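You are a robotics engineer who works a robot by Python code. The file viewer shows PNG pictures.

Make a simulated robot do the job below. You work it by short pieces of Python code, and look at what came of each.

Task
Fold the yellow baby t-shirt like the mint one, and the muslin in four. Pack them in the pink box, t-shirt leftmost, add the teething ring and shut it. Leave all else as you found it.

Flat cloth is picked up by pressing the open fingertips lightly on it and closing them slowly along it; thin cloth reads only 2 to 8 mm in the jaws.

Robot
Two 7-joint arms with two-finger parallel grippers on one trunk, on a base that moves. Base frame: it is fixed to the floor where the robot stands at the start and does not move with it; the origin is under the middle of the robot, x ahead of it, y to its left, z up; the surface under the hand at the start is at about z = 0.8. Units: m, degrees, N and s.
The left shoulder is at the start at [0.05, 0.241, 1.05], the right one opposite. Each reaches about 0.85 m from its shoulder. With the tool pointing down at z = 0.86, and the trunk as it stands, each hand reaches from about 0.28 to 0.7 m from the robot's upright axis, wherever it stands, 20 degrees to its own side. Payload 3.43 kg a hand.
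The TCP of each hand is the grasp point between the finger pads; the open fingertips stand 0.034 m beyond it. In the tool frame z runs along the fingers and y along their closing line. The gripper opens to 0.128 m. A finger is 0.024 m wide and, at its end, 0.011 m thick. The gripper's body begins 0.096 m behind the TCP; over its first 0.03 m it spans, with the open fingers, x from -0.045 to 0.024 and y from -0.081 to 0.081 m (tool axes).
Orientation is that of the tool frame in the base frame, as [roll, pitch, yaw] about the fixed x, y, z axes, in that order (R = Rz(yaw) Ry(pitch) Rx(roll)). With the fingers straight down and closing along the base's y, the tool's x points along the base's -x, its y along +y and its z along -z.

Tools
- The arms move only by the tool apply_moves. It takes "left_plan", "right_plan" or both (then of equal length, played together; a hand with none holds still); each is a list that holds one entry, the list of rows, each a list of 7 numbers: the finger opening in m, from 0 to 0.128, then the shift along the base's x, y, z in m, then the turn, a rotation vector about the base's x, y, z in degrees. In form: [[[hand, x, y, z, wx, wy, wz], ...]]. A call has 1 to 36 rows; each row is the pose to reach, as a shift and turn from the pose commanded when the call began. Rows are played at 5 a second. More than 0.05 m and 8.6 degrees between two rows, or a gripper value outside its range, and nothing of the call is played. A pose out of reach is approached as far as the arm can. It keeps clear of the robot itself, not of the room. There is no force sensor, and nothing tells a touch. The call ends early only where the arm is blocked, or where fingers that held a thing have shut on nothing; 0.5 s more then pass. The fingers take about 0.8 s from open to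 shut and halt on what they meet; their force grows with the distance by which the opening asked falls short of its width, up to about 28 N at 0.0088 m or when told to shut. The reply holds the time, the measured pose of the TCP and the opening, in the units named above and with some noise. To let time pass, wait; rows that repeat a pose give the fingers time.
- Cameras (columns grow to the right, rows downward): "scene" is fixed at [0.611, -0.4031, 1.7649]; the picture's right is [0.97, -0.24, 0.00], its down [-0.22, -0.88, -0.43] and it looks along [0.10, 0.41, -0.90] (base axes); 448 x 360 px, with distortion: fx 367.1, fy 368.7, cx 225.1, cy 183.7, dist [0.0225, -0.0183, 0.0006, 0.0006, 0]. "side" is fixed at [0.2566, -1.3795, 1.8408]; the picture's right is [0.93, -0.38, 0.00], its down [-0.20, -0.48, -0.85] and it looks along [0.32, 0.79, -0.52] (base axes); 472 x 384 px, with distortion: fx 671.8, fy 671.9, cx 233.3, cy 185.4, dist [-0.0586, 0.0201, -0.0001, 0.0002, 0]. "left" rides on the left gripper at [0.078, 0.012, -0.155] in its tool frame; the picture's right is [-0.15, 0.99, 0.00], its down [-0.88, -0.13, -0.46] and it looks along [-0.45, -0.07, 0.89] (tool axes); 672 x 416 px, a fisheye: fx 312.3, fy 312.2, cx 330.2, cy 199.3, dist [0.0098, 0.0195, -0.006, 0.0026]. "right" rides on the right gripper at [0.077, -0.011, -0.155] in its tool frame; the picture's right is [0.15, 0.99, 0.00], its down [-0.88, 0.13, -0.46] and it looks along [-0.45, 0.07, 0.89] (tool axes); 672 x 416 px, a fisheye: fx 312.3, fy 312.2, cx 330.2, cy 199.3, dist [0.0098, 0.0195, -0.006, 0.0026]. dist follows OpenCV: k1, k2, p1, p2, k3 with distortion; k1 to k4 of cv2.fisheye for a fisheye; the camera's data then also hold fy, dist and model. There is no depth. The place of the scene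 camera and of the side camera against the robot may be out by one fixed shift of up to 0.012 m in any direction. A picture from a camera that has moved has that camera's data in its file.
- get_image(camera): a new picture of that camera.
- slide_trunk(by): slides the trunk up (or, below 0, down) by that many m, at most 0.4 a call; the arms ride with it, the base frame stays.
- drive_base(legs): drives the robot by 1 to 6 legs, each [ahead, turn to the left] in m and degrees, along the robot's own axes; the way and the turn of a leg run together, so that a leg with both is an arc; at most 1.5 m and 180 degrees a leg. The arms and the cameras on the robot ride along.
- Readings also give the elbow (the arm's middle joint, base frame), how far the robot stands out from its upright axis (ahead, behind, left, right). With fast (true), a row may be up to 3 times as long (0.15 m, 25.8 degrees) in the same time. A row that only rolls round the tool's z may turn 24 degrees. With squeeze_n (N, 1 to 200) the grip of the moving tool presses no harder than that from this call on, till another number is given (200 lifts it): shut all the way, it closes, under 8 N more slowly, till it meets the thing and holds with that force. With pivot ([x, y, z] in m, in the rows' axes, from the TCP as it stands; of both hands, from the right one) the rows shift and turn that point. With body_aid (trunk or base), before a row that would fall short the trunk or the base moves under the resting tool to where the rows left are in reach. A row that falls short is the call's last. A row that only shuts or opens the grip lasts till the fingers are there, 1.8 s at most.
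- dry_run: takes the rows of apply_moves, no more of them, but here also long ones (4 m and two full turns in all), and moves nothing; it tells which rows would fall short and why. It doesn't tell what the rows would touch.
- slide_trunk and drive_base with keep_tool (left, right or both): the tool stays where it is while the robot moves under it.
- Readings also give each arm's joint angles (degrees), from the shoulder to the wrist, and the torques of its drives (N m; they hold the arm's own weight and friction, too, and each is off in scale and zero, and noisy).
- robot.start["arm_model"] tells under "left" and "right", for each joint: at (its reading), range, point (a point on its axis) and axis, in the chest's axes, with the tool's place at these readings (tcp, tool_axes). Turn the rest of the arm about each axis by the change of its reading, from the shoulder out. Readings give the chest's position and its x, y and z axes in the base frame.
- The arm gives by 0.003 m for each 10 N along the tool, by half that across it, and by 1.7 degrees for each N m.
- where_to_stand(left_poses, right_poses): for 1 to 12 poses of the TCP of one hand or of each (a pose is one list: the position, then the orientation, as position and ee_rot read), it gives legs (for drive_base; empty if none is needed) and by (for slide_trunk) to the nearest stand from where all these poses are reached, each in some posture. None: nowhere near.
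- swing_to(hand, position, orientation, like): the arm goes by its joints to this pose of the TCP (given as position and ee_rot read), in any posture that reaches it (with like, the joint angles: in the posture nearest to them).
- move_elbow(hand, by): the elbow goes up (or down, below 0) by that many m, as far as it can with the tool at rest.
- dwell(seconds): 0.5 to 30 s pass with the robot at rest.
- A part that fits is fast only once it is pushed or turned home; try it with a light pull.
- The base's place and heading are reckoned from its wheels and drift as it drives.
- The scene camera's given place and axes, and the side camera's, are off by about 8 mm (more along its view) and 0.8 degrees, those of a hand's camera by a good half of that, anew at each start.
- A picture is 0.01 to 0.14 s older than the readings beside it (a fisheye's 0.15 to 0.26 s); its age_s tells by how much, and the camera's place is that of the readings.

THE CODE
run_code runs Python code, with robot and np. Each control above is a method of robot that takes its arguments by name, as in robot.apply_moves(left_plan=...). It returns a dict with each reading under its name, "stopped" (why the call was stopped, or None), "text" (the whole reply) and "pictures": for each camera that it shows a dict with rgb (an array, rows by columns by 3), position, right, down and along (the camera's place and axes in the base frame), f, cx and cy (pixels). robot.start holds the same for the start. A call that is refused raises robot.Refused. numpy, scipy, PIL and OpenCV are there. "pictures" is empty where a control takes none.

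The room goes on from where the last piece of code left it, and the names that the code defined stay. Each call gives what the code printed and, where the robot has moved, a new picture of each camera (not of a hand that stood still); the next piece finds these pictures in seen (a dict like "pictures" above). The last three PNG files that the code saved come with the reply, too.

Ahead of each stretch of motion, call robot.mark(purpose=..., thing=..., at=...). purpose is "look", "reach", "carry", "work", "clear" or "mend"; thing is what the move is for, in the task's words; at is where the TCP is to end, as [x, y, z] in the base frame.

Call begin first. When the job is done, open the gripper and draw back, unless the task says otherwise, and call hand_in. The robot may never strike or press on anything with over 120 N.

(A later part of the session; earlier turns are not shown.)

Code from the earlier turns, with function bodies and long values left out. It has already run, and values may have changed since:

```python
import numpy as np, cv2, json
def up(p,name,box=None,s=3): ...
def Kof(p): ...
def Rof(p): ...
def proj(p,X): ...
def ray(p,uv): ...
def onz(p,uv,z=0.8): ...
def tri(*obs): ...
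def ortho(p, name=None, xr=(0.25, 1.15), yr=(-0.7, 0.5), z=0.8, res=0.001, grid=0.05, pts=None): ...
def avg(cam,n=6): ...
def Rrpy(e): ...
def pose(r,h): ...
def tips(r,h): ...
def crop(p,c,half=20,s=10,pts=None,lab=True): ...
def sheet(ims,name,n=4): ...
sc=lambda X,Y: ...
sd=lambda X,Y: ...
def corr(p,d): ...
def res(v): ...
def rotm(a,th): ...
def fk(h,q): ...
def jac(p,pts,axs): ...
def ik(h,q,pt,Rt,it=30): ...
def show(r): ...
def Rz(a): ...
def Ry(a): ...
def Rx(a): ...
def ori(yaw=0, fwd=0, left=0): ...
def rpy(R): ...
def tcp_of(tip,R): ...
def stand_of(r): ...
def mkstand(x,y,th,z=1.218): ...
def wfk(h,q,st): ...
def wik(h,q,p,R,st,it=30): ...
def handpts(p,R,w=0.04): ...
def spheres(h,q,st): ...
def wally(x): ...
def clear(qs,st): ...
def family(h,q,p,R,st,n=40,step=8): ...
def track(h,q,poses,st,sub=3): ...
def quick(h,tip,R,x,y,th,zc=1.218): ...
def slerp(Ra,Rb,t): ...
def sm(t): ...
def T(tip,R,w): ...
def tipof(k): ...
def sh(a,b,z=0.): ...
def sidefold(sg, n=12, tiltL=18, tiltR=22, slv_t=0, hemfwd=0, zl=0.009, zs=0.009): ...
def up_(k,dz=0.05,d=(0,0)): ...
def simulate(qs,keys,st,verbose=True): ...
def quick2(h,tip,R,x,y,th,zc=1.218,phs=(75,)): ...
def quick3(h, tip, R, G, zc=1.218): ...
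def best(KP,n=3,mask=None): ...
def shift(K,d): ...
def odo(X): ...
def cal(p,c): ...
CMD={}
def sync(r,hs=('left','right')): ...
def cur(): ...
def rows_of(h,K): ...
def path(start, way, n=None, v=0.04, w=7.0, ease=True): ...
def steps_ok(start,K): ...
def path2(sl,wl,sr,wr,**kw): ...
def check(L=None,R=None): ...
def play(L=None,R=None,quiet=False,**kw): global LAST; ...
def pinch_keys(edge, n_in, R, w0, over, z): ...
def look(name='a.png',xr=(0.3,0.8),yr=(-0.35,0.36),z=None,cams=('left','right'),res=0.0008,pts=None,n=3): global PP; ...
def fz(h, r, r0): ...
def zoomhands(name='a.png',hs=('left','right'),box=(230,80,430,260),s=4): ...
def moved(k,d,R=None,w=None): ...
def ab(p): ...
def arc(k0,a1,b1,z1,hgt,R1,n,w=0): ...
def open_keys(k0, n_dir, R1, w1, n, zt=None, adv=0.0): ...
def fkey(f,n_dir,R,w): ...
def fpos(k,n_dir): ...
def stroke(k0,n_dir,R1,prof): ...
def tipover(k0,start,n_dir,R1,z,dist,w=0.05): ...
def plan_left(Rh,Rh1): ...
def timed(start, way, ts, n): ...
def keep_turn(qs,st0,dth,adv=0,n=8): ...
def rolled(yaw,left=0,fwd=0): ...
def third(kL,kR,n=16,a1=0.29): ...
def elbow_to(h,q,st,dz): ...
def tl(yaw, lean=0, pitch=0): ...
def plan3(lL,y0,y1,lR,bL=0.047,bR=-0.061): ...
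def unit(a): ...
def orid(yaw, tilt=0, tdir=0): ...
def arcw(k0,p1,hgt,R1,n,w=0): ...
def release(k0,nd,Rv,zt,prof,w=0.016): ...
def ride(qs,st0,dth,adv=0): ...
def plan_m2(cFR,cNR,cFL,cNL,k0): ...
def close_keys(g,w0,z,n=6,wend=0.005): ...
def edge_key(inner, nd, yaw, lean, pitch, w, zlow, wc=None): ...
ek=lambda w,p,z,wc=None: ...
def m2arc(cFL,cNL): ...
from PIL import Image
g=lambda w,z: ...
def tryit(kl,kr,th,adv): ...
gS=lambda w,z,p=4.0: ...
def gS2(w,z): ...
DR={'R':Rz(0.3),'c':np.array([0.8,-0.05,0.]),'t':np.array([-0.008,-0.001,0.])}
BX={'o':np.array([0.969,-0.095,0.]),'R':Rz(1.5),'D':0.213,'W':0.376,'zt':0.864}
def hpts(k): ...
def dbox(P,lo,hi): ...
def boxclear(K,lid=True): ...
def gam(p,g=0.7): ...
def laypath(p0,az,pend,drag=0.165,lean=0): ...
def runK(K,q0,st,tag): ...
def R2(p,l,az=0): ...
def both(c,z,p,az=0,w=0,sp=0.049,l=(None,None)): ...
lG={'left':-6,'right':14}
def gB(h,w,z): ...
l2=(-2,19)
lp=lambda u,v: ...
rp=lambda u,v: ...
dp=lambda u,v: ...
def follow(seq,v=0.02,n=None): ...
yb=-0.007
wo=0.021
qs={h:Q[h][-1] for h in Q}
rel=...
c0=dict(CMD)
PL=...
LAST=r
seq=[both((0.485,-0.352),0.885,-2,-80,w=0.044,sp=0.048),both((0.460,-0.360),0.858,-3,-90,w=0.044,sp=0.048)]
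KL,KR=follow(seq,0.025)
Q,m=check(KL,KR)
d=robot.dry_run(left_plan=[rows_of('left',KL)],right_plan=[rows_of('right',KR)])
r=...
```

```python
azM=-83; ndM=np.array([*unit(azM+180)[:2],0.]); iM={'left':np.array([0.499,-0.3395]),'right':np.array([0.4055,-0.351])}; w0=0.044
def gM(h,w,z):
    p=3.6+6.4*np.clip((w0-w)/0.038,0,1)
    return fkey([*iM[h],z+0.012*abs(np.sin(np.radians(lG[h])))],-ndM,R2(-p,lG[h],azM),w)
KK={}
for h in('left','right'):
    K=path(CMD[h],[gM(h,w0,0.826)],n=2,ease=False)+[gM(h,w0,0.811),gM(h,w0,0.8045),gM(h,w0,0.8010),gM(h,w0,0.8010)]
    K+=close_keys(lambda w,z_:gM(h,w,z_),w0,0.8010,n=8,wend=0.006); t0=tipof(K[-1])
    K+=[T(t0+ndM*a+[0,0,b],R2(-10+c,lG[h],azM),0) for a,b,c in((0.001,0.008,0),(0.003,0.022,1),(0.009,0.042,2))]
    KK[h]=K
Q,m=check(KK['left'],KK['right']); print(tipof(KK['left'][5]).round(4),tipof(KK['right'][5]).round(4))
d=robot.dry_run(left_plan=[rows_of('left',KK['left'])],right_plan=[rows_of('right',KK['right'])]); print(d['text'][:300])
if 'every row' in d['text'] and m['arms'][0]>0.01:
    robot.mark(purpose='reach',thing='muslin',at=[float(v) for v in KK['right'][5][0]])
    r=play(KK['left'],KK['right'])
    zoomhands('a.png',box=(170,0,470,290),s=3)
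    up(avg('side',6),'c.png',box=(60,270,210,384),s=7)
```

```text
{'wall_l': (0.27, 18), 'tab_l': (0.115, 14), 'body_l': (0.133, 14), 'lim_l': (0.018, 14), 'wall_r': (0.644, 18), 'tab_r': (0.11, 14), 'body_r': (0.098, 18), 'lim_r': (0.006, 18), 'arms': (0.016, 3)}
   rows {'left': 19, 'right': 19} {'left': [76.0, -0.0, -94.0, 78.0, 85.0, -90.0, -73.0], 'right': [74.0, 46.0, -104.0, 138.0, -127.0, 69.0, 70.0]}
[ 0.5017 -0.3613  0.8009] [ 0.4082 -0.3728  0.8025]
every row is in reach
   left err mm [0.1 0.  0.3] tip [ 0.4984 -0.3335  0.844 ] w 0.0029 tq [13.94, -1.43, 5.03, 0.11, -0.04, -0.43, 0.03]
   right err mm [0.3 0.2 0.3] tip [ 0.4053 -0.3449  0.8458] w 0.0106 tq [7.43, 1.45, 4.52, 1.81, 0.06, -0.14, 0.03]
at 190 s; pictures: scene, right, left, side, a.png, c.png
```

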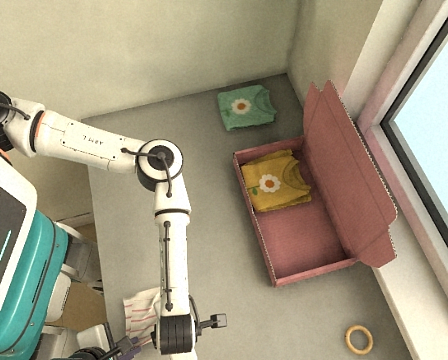

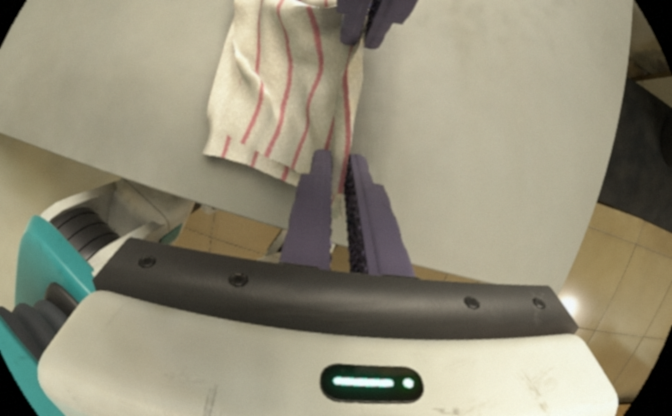

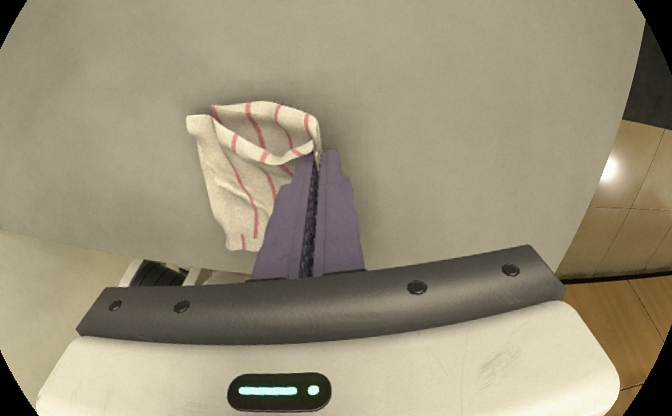

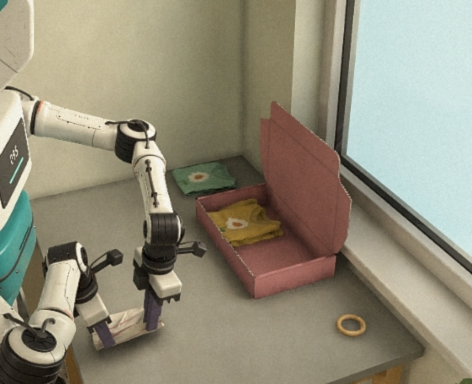

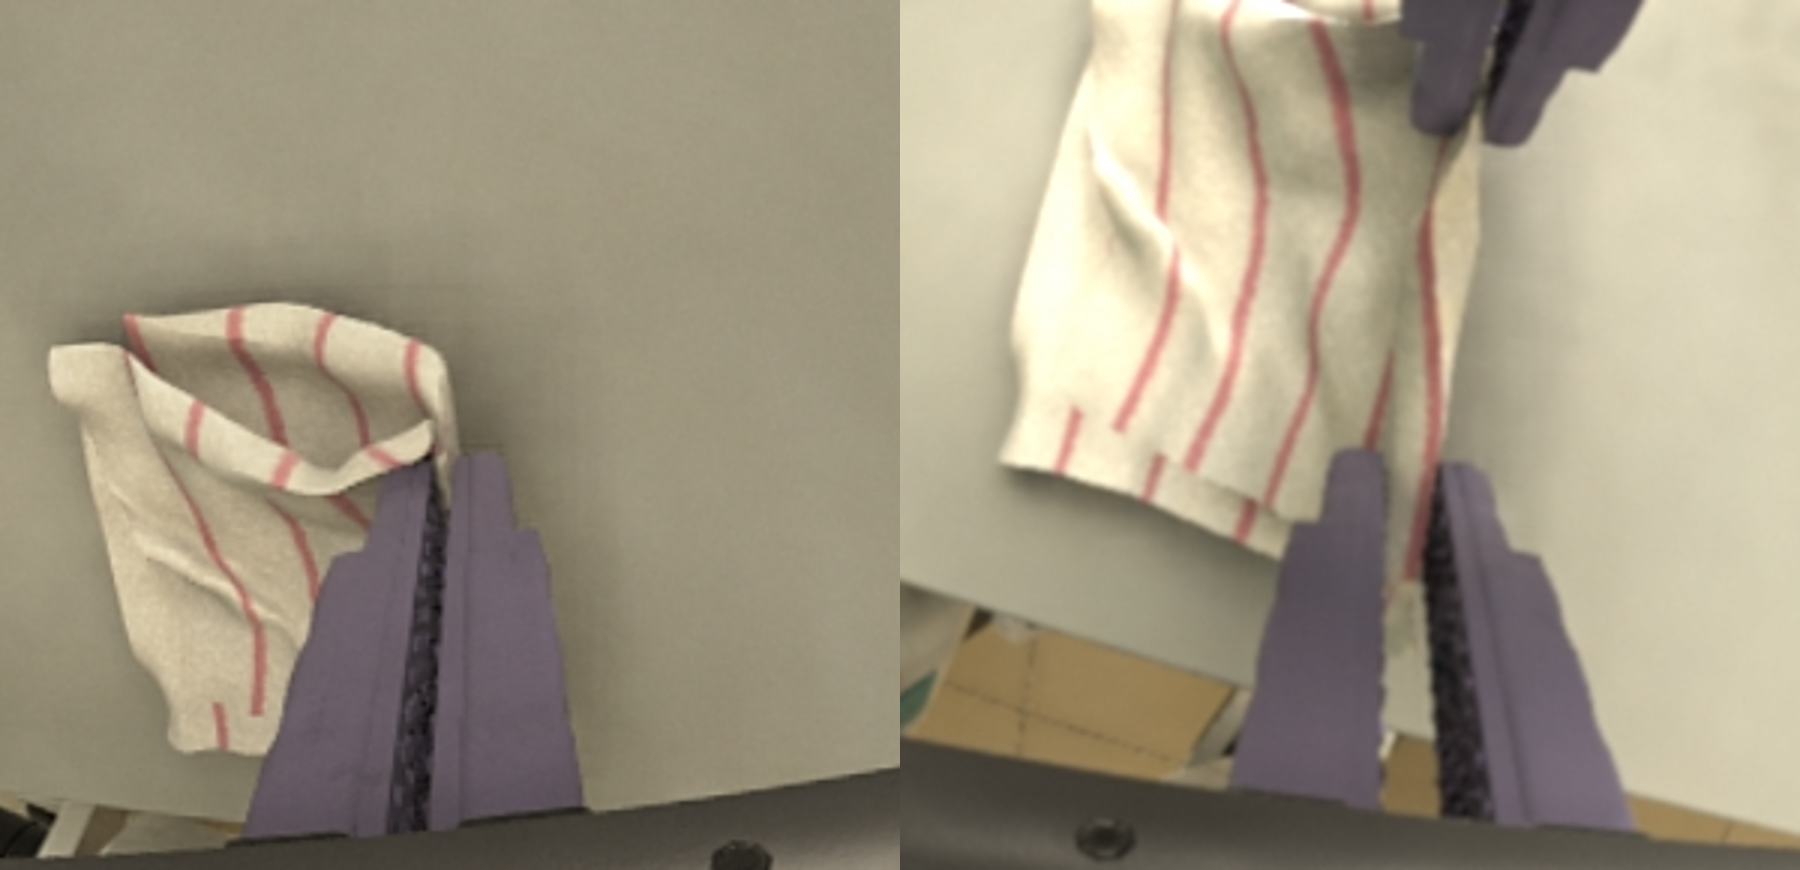

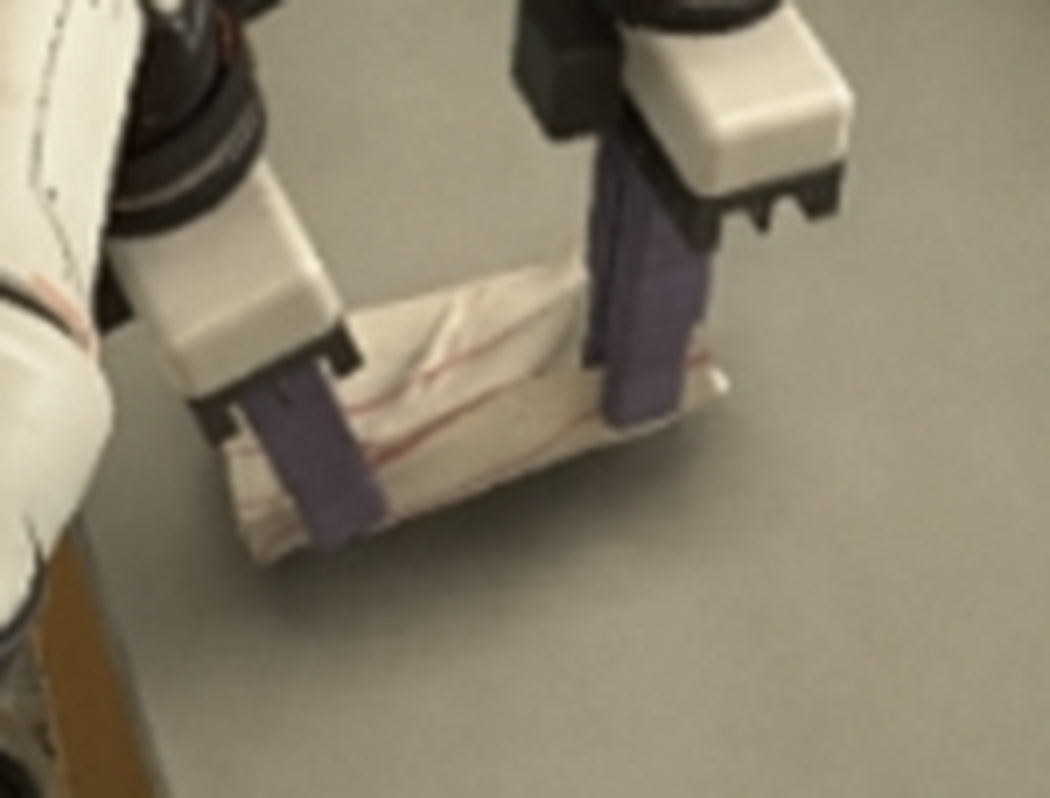

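```python
spM=0.047
seq=[both((0.455,-0.312),0.885,-6,-82,sp=spM),both((0.475,-0.288),0.925,-2,-77,sp=spM),both((0.525,-0.292),0.965,3,-60,sp=spM),both((0.59,-0.32),0.995,8,-38,sp=spM)]
KL,KR=follow(seq,0.02); Q,m=check(KL,KR); print(np.round([np.linalg.norm(tipof(a)-tipof(b)) for a,b in zip(KL,KR)],4))
st1,K1=ride({h:Q[h][-1] for h in Q},stand_of(LAST),22); print(clear({h:Q[h][-1] for h in Q},st1),tipof(K1['left']).round(3),tipof(K1['right']).round(3))
d=robot.dry_run(left_plan=[rows_of('left',KL)],right_plan=[rows_of('right',KR)]); print(d['text'][:300])
if 'every row' in d['text'] and m['arms'][0]>0.008 and m['body_r'][0]>0.04:
    robot.mark(purpose='carry',thing='muslin',at=[0.62,-0.15,1.03])
    r=play(KL,KR)
    if r['stopped'] is None:
        r=robot.drive_base(legs=[[0,22]]); LAST=r; sync(r); show(r)
    up(avg('side',6),'c.png',box=(110,140,270,300),s=6)
```

```text
{'wall_l': (0.243, 10), 'tab_l': (0.171, 0), 'body_l': (0.155, 0), 'lim_l': (0.024, 5), 'wall_r': (0.586, 5), 'tab_r': (0.166, 0), 'body_r': (0.086, 3), 'lim_r': (0.004, 2), 'arms': (0.015, 10)}
   rows {'left': 13, 'right': 13} {'left': [89.0, 25.0, -82.0, 97.0, 87.0, -88.0, -36.0], 'right': [93.0, 32.0, -88.0, 111.0, -95.0, 80.0, 6.0]}
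[0.0942 0.0941 0.094  0.094  0.0941 0.094  0.0939 0.094  0.094  0.0936
 0.0934 0.0936 0.094 ]
{'wall_l': np.float64(0.0930336612383676), 'tab_l': np.float64(0.3115207275230819), 'body_l': np.float64(0.2106457833264454), 'lim_l': np.float64(0.02659781478420629), 'wall_r': np.float64(0.4841656904416209), 'tab_r': np.float64(0.3051419304512367), 'body_r': np.float64(0.21395864710452964), 'lim_r': np.float64(0.03258704179178875), 'arms': np.float64(0.015803435554532376)} [ 0.635 -0.1    0.995] [ 0.609 -0.191  0.995]
every row is in reach
   left err mm [0.5 0.4 0.5] tip [ 0.6195 -0.2826  0.9955] w 0.0029 tq [14.8, -0.38, 4.8, 0.17, -0.22, 0.0, 0.03]
   right err mm [ 0.4 -0.  -0.6] tip [ 0.5614 -0.3571  0.9944] w 0.0095 tq [12.18, 1.05, 6.95, -1.45, -0.37, -0.19, 0.09]
t 194.4 stopped None base [0.1554, -0.1503, 2.2] chest [0.1566, -0.1516, 1.2251] out [0.53, 0.28, 0.42, 0.45]
  left [0.6295, -0.0873, 1.0288] [171.8, 5.7, 74.4] w 0.0029 q [88.3, 25.4, -81.3, 97.4, 86.1, -88.6, -35.5] elb [0.482, 0.217, 1.219] tq [14.76, -0.45, 5.26, -0.54, -0.07, 0.0, 0.12]
  right [0.6027, -0.1895, 1.0277] [171.6, -13.9, 76.9] w 0.0094 q [93.2, 32.3, -88.1, 111.6, -95.9, 79.3, 6.3] elb [0.4921, -0.529, 1.241] tq [11.35, 0.52, 7.08, -1.15, -0.28, -0.2, 0.1]
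at 195 s; pictures: scene, right, left, side, c.png
```

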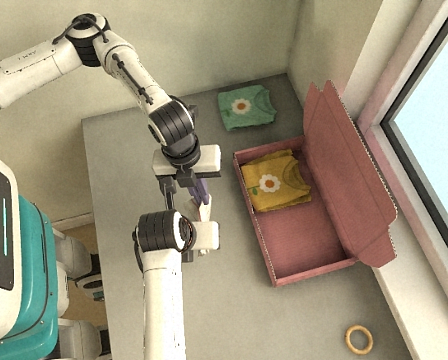

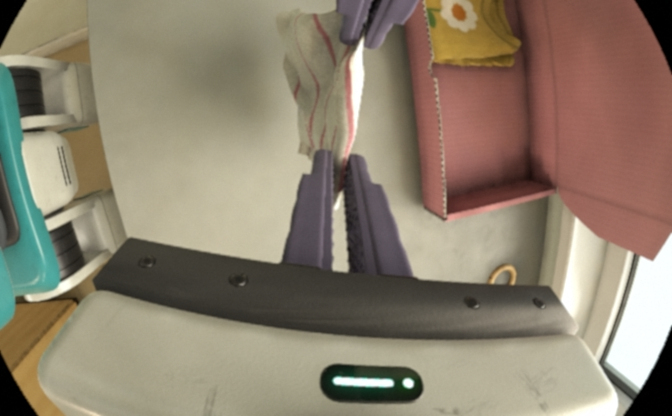

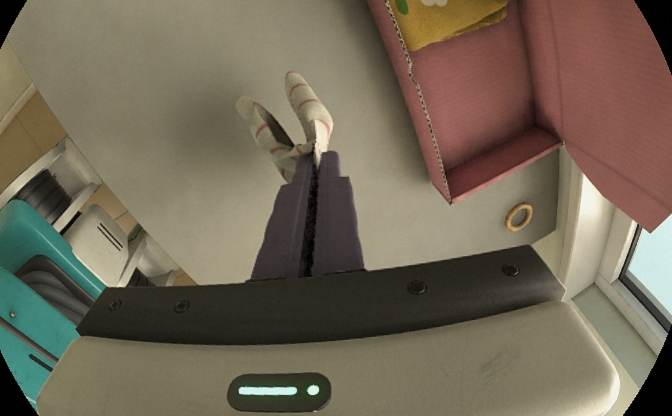

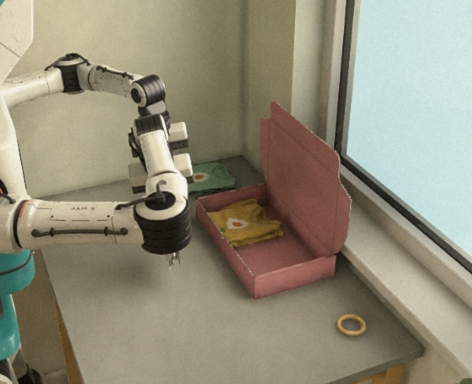

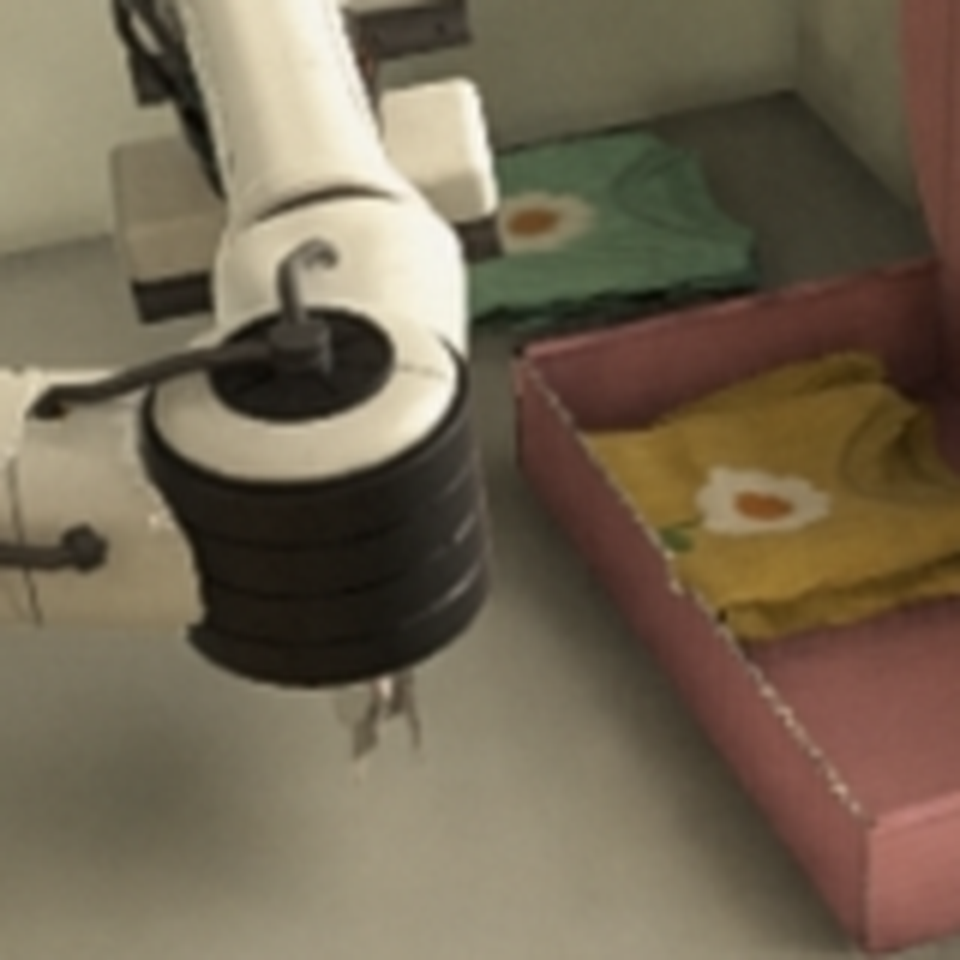

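```python
PS=cal(avg('scene',8),'scene'); PD=cal(avg('side',8),'side'); PL=cal(avg('left',6),'left'); PR=cal(avg('right',6),'right')
sheet([ortho(gam(P_),None,xr=(0.73,1.01),yr=(-0.33,-0.05),z=0.864,res=0.0005) for P_ in(PL,PR,PS)],'a.png',3)
sheet([ortho(gam(P_),None,xr=(0.73,1.01),yr=(-0.51,-0.05),z=0.805,res=0.0008) for P_ in(PL,PR,PS)],'b.png',3)
sheet([np.array(Image.fromarray(gam(p)['rgb']).crop((210,0,400,230)).resize((760,920),Image.LANCZOS)) for p in(PL,PR)],'c.png',2)
```

```text
at 195 s; pictures: a.png, b.png, c.png
```

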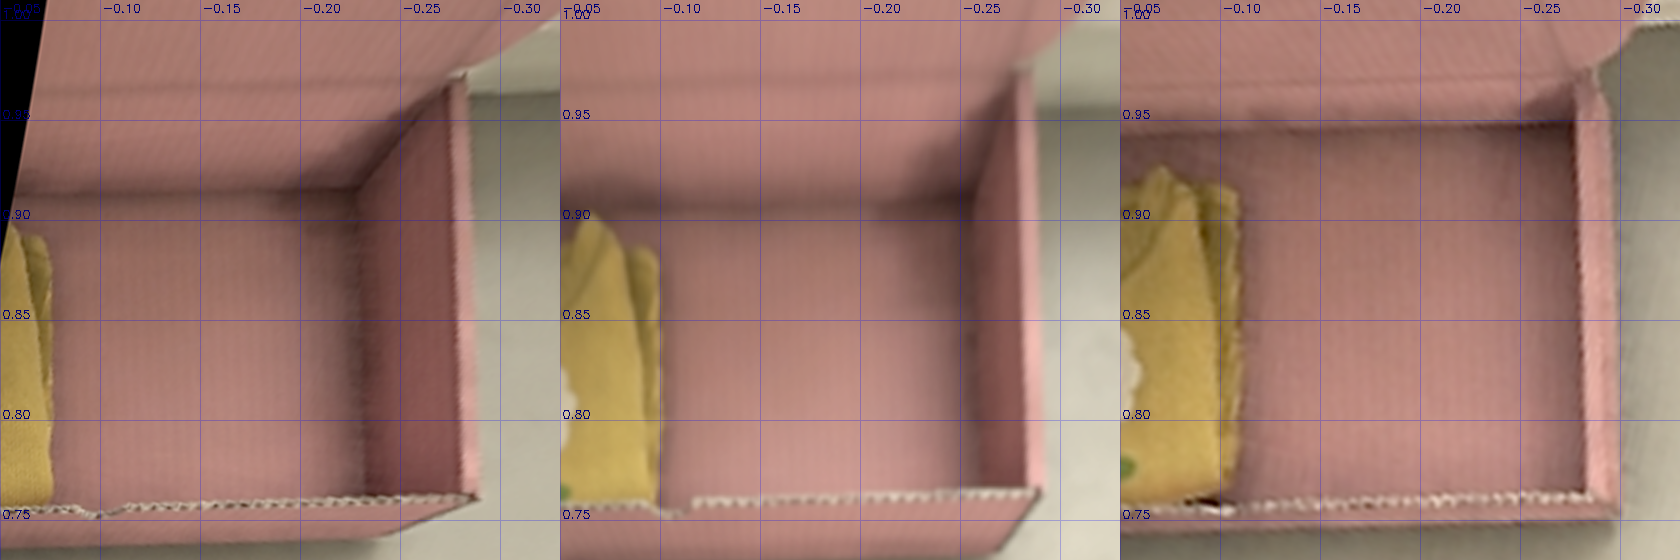

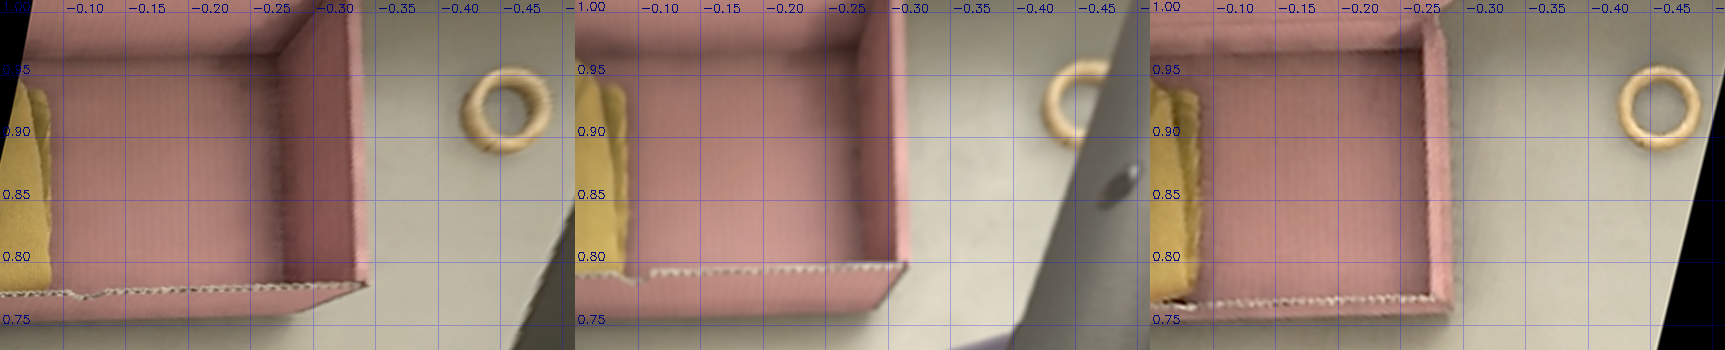

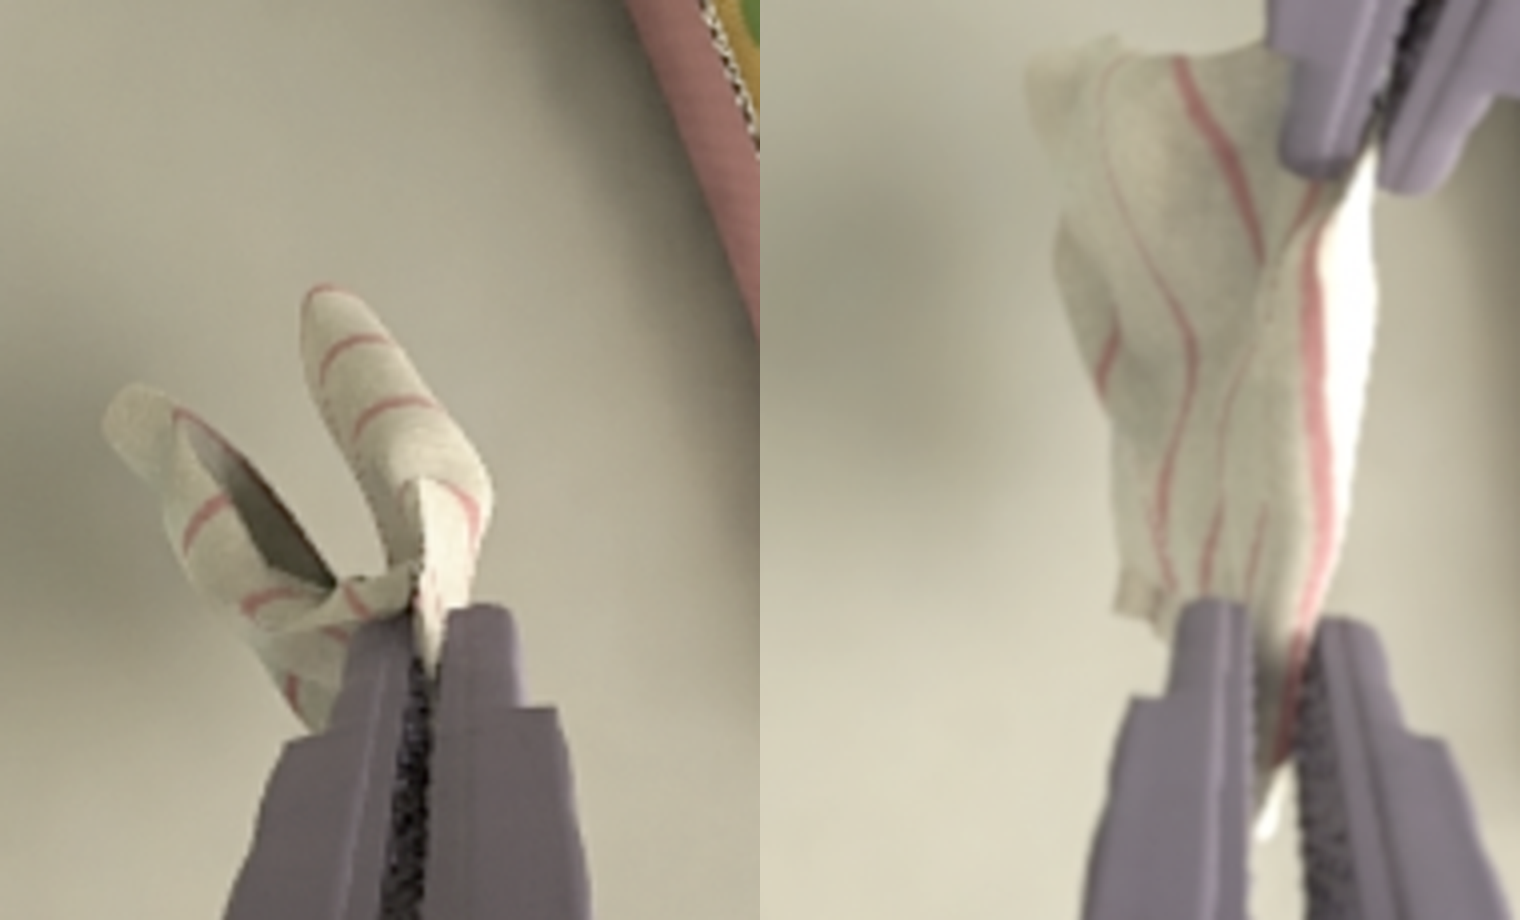

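```python
BX['o']=np.array([0.9675,-0.098,0.]); DR['t']=np.array([-0.009,-0.002,0.])
ym=-0.178; l3=(-8,12)
seq=[both((0.72,-0.162),1.005,22,-5,sp=spM),both((0.83,-0.175),1.003,38,0.5,sp=spM,l=(-7,13)),both((0.91,ym),0.985,50,1.5,sp=spM,l=l3),both((0.938,ym),0.952,55,1.5,sp=spM,l=l3)]
KL,KR=follow(seq,0.026); Q,m=check(KL,KR); print(boxclear(KL),boxclear(KR)); print(np.round([np.linalg.norm(tipof(a)-tipof(b)) for a,b in zip(KL,KR)],4))
d=robot.dry_run(left_plan=[rows_of('left',KL)],right_plan=[rows_of('right',KR)]); print(d['text'][:300])
if 'every row' in d['text'] and m['arms'][0]>0.008:
    robot.mark(purpose='carry',thing='muslin',at=[float(v) for v in KR[-1][0]])
    r=play(KL,KR)
    PS=cal(avg('scene',6),'scene'); PD=cal(avg('side',6),'side'); PL=cal(avg('left',5),'left'); PR=cal(avg('right',5),'right')
    up(gam(PD),'a.png',box=(200,130,380,310),s=5.5)
    sheet([np.array(Image.fromarray(gam(p)['rgb']).crop((120,0,480,300)).resize((900,750),Image.LANCZOS)) for p in(PL,PR)],'b.png',2)
```

```text
{'wall_l': (0.092, 0), 'tab_l': (0.16, 13), 'body_l': (0.16, 13), 'lim_l': (0.027, 13), 'wall_r': (0.483, 0), 'tab_r': (0.158, 13), 'body_r': (0.203, 13), 'lim_r': (0.022, 13), 'arms': (0.015, 0)}
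   rows {'left': 14, 'right': 14} {'left': [78.0, 4.0, -93.0, 52.0, 34.0, -43.0, -20.0], 'right': [79.0, 23.0, -94.0, 66.0, -142.0, 35.0, -24.0]}
{'front': (0.0979, 13), 'left': (0.1723, 13), 'right': (0.1545, 13), 'back': (0.0841, 13), 'floor': (0.1388, 13), 'lid': (0.02, 13)} {'front': (0.097, 13), 'left': (0.2932, 13), 'right': (0.0857, 13), 'back': (0.0834, 13), 'floor': (0.1383, 13), 'lid': (0.0194, 13)}
[0.0939 0.0939 0.0939 0.094  0.094  0.094  0.094  0.094  0.094  0.094
 0.094  0.094  0.094  0.094 ]
every row is in reach
   left err mm [-0.5  0.4 -0. ] tip [ 0.9362 -0.1306  0.9519] w 0.0029 tq [18.16, -0.17, 4.49, 0.1, -0.45, 0.29, 0.01]
   right err mm [-0.2  0.8  0. ] tip [ 0.939  -0.2241  0.952 ] w 0.0034 tq [15.63, 0.62, 6.91, -0.45, -0.72, -0.34, 0.15]
at 199 s; pictures: scene, right, left, side, a.png, b.png
```

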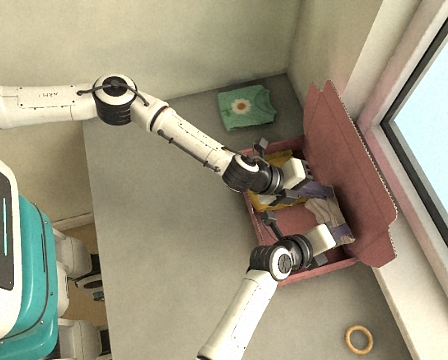

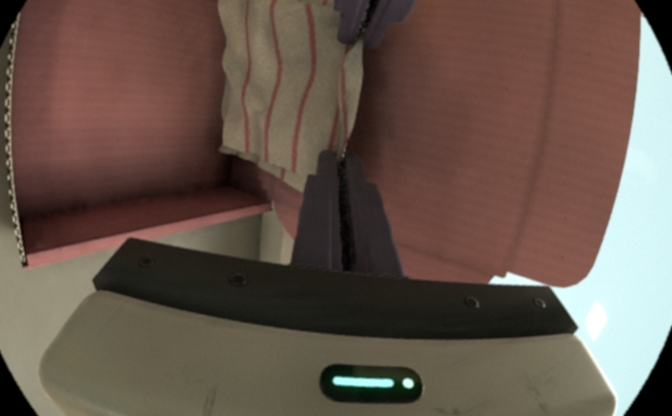

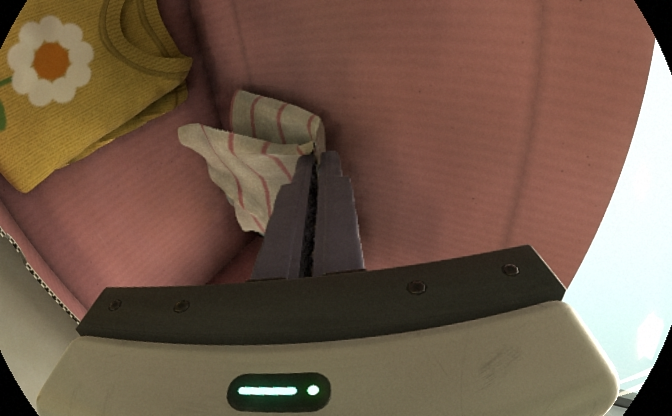

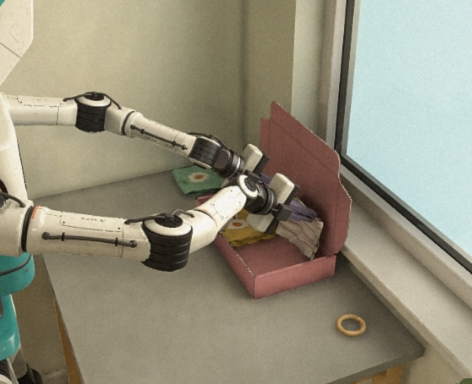

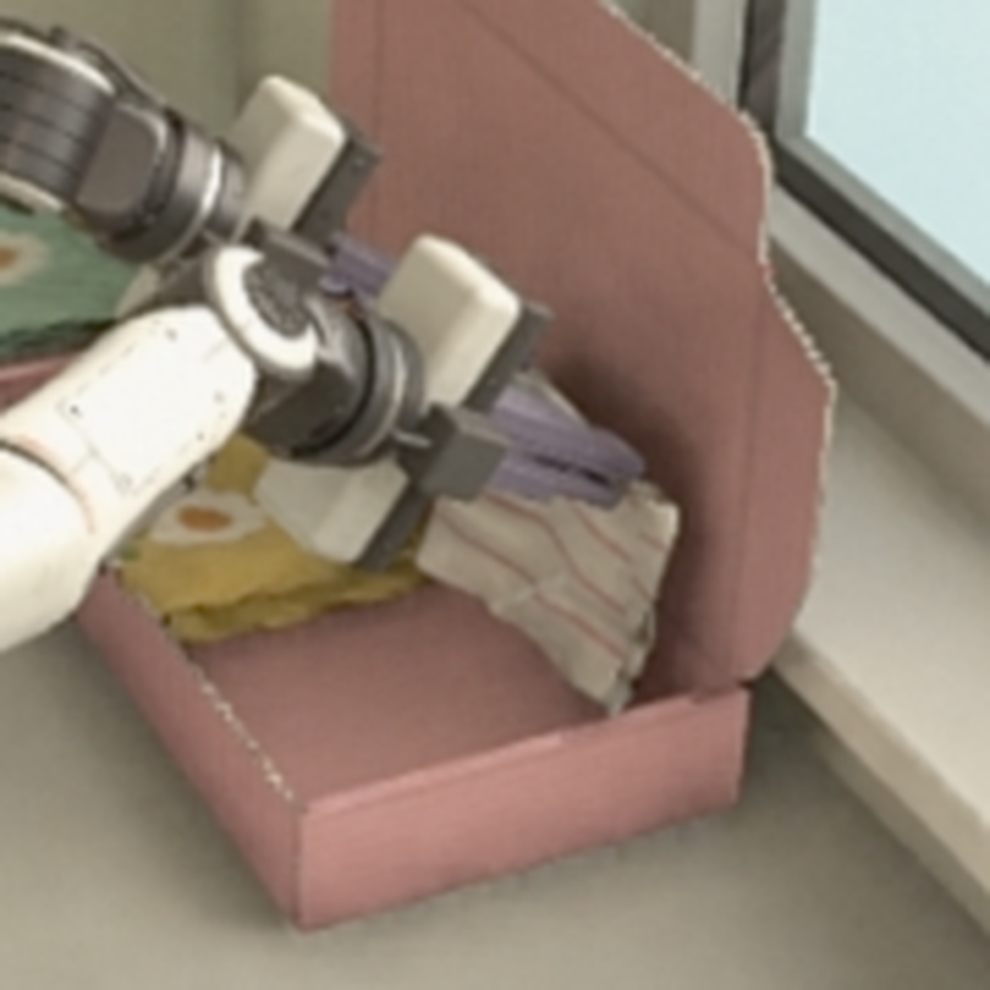

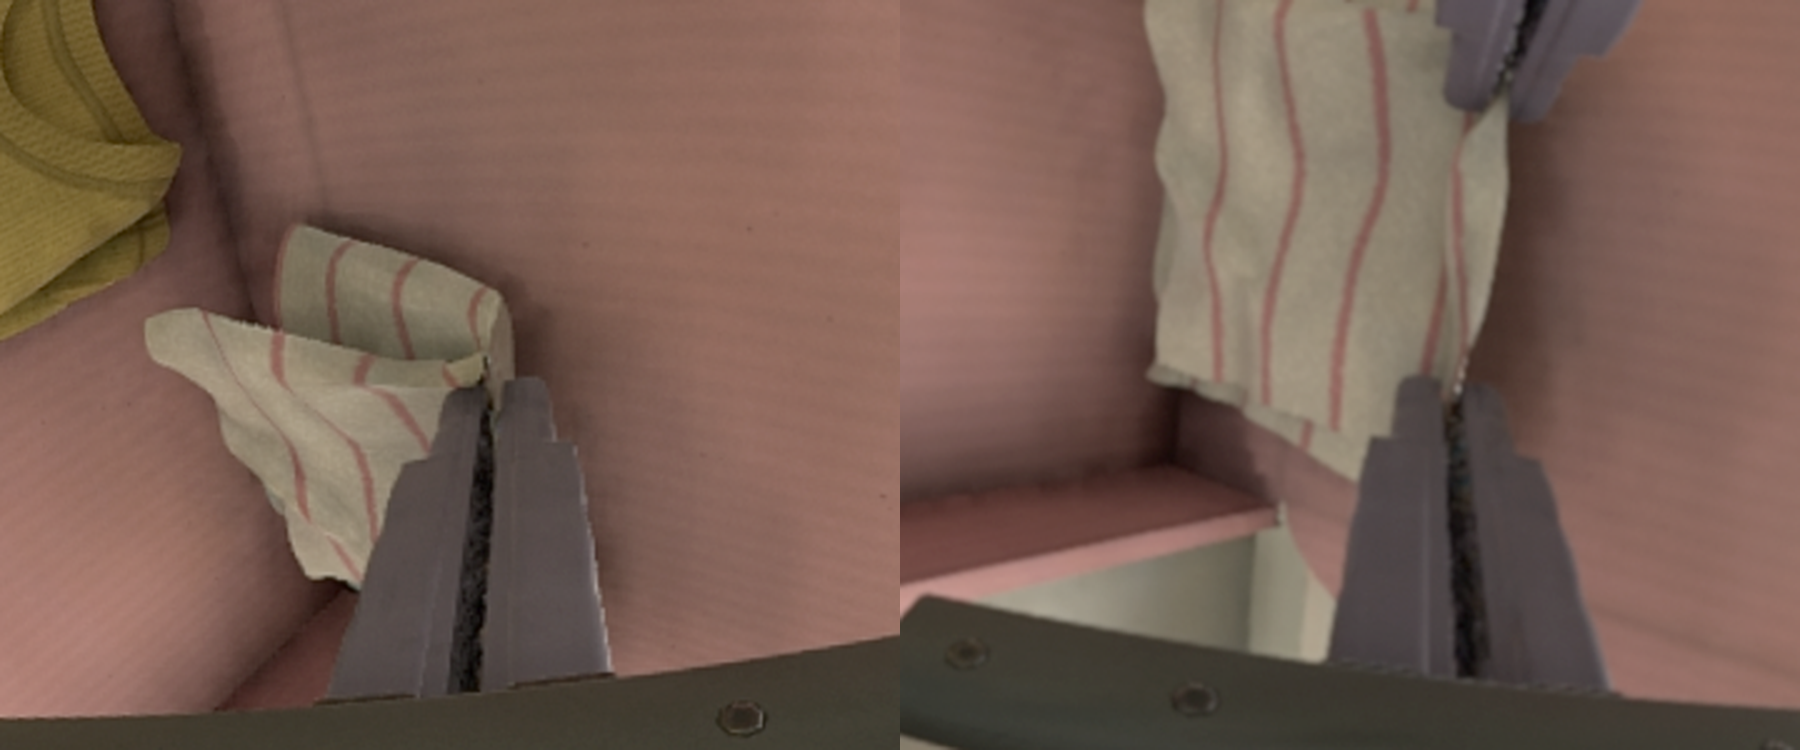

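```python
LIDP2={'L':PL,'R':PR}
lp=lambda u,v:(PL,(120+u/2.5-0.5,v/2.5-0.5)); rp=lambda u,v:(PR,(120+(u-900)/2.5-0.5,v/2.5-0.5)); dp=lambda u,v:(PD,(200+u/5.5-0.5,130+v/5.5-0.5))
print('rear half L corner',tri(lp(146,335),dp(418,565)))
print('rear half R corner',tri(lp(310,578),rp(1150,378)),tri(rp(1150,378),dp(612,712)))
print('stripe end',tri(lp(306,517),rp(1218,381)))
print('spine R end',dp(678,510)[1], onz(PD,dp(678,510)[1],0.945))
print('front half L corner on x=0.962:')
p,uv=lp(297,226); rr=ray(p,uv)[0]; print((p['position']+rr*(0.958-p['position'][0])/rr[0]).round(4))
```

```text
rear half L corner (array([ 0.9053, -0.1041,  0.8315]), [0.002, 0.002])
rear half R corner (array([ 0.9416, -0.2358,  0.8247]), [0.0004, 0.0004]) (array([ 0.9388, -0.2355,  0.8272]), [0.0011, 0.0011])
stripe end (array([ 0.9769, -0.2339,  0.8048]), [0.0139, 0.0139])
spine R end (322.77272727272725, 222.22727272727275) [[ 0.95151022 -0.2551047   0.945     ]]
front half L corner on x=0.962:
[ 0.958  -0.0853  0.8602]
at 199 s; pictures: none, as the robot has not moved
```

```python
ym=-0.187
S1=[both((0.944,ym+0.005),0.944,56,1,sp=spM,l=l3),both((0.946,ym+0.001),0.936,57,0.5,sp=spM,l=l3),both((0.944,ym),0.931,57,0.5,sp=spM,l=l3)]
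seq=[both((0.928,ym),0.926,54,0.5,sp=spM,l=l3),both((0.90,ym),0.922,48,1,sp=spM,l=l3),both((0.87,ym),0.912,41,1.5,sp=spM,l=l3),both((0.843,ym),0.892,34,1.5,sp=spM,l=l3),both((0.820,ym),0.860,27,1.5,sp=spM,l=l3),both((0.807,ym),0.820,21,1.5,sp=spM,l=l3)]
c0=dict(CMD); CMD['left'],CMD['right']=S1[-1]; KL,KR=follow(seq,0.016); CMD.update(c0)
KL=[s[0] for s in S1]+KL; KR=[s[1] for s in S1]+KR
Q,m=check(KL,KR); print(boxclear(KL),boxclear(KR),Q['left'][:,3].round(0))
d=robot.dry_run(left_plan=[rows_of('left',KL)],right_plan=[rows_of('right',KR)]); print(d['text'][:300])
if 'every row' in d['text'] and min(v[0] for v in boxclear(KL+KR).values())>0.006:
    robot.mark(purpose='carry',thing='muslin',at=[float(v) for v in KR[-1][0]])
    r=play(KL,KR)
    look('a.png',(0.72,1.0),(-0.32,-0.04),0.81,('left','right'),0.0005)
```

```text
{'wall_l': (0.183, 9), 'tab_l': (0.11, 16), 'body_l': (0.151, 2), 'lim_l': (0.024, 2), 'wall_r': (0.538, 0), 'tab_r': (0.107, 16), 'body_r': (0.2, 1), 'lim_r': (0.015, 2), 'arms': (0.016, 3)}
   rows {'left': 17, 'right': 17} {'left': [72.0, 3.0, -89.0, 50.0, 64.0, -60.0, -39.0], 'right': [76.0, 24.0, -96.0, 66.0, -105.0, 51.0, -44.0]}
{'front': (0.0122, 16), 'left': (0.132, 16), 'right': (0.1257, 14), 'back': (0.0619, 2), 'floor': (0.012, 16), 'lid': (0.0116, 1)} {'front': (0.012, 16), 'left': (0.2769, 16), 'right': (0.0162, 16), 'back': (0.0621, 2), 'floor': (0.0112, 16), 'lid': (0.0129, 1)} [48. 46. 47. 49. 52. 55. 58. 60. 62. 62. 62. 61. 60. 58. 56. 53. 50.]
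every row is in reach
   left err mm [-1.   0.3  0.5] tip [ 0.8048 -0.1397  0.8205] w 0.0029 tq [16.79, -1.79, 3.62, 0.02, -0.25, 0.14, 0.03]
   right err mm [-0.1  0.7  0.6] tip [ 0.8081 -0.2333  0.8206] w 0.0034 tq [14.65, 0.82, 5.91, -0.1, -0.34, -0.37, 0.13]
at 203 s; pictures: scene, right, left, side, a.png
```

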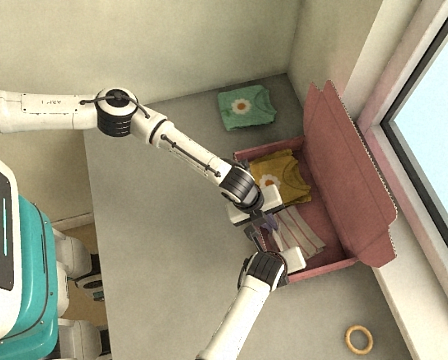

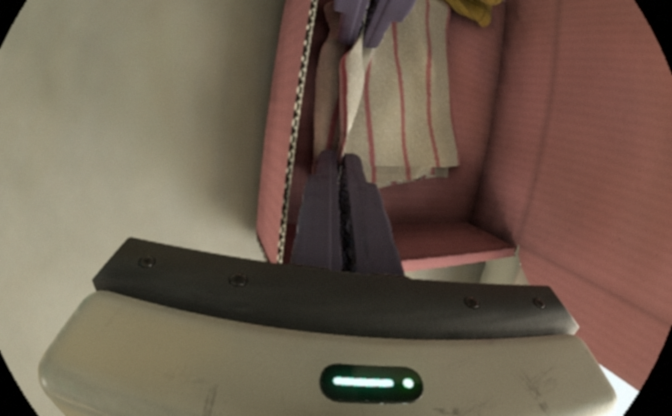

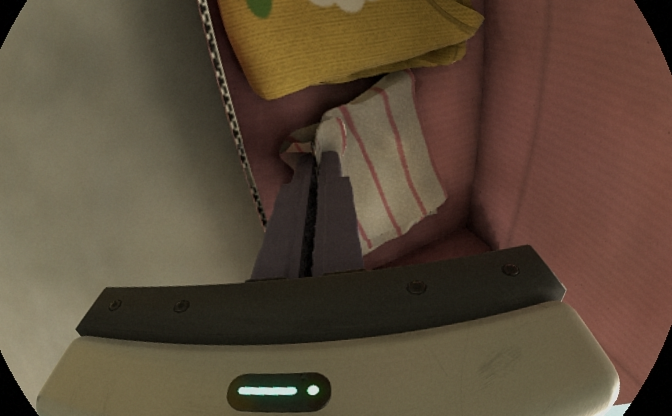

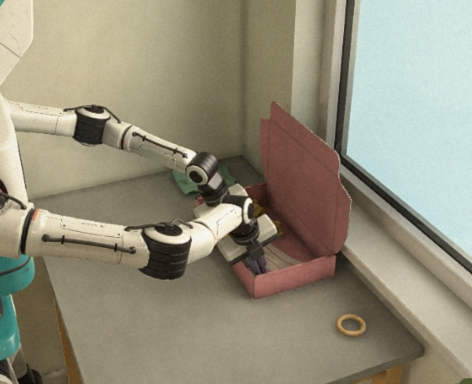

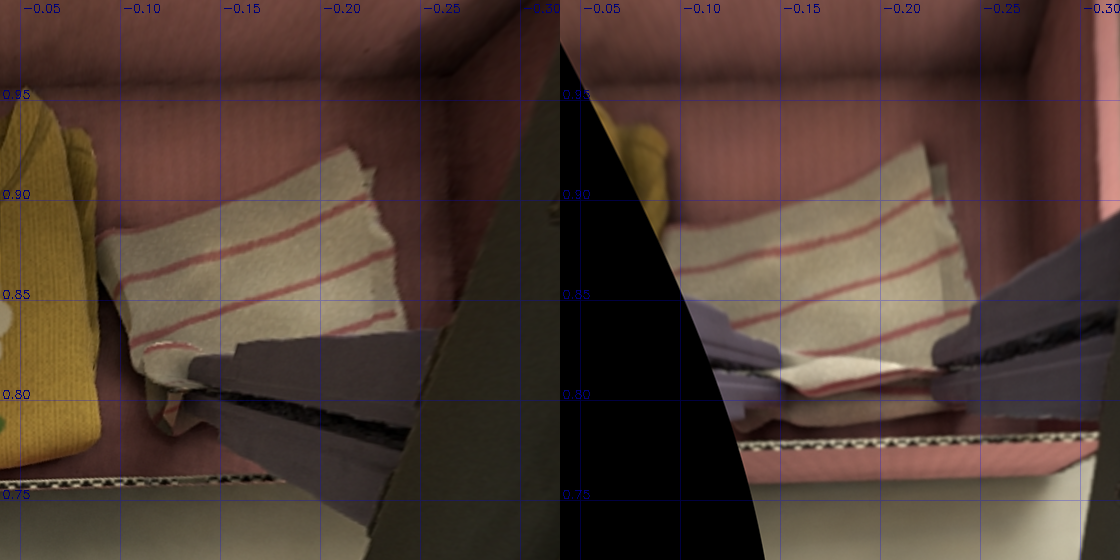

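```python
PL=cal(avg('left',10),'left'); PR=cal(avg('right',10),'right'); PS=cal(avg('scene',10),'scene')
up(gam(PL,0.55),'a.png',box=(250,50,470,270),s=5)
up(gam(PR,0.6),'b.png',box=(280,0,500,220),s=5)
up(gam(PS,0.6),'c.png',box=(245,185,345,285),s=10)
```

```text
at 203 s; pictures: a.png, b.png, c.png
```

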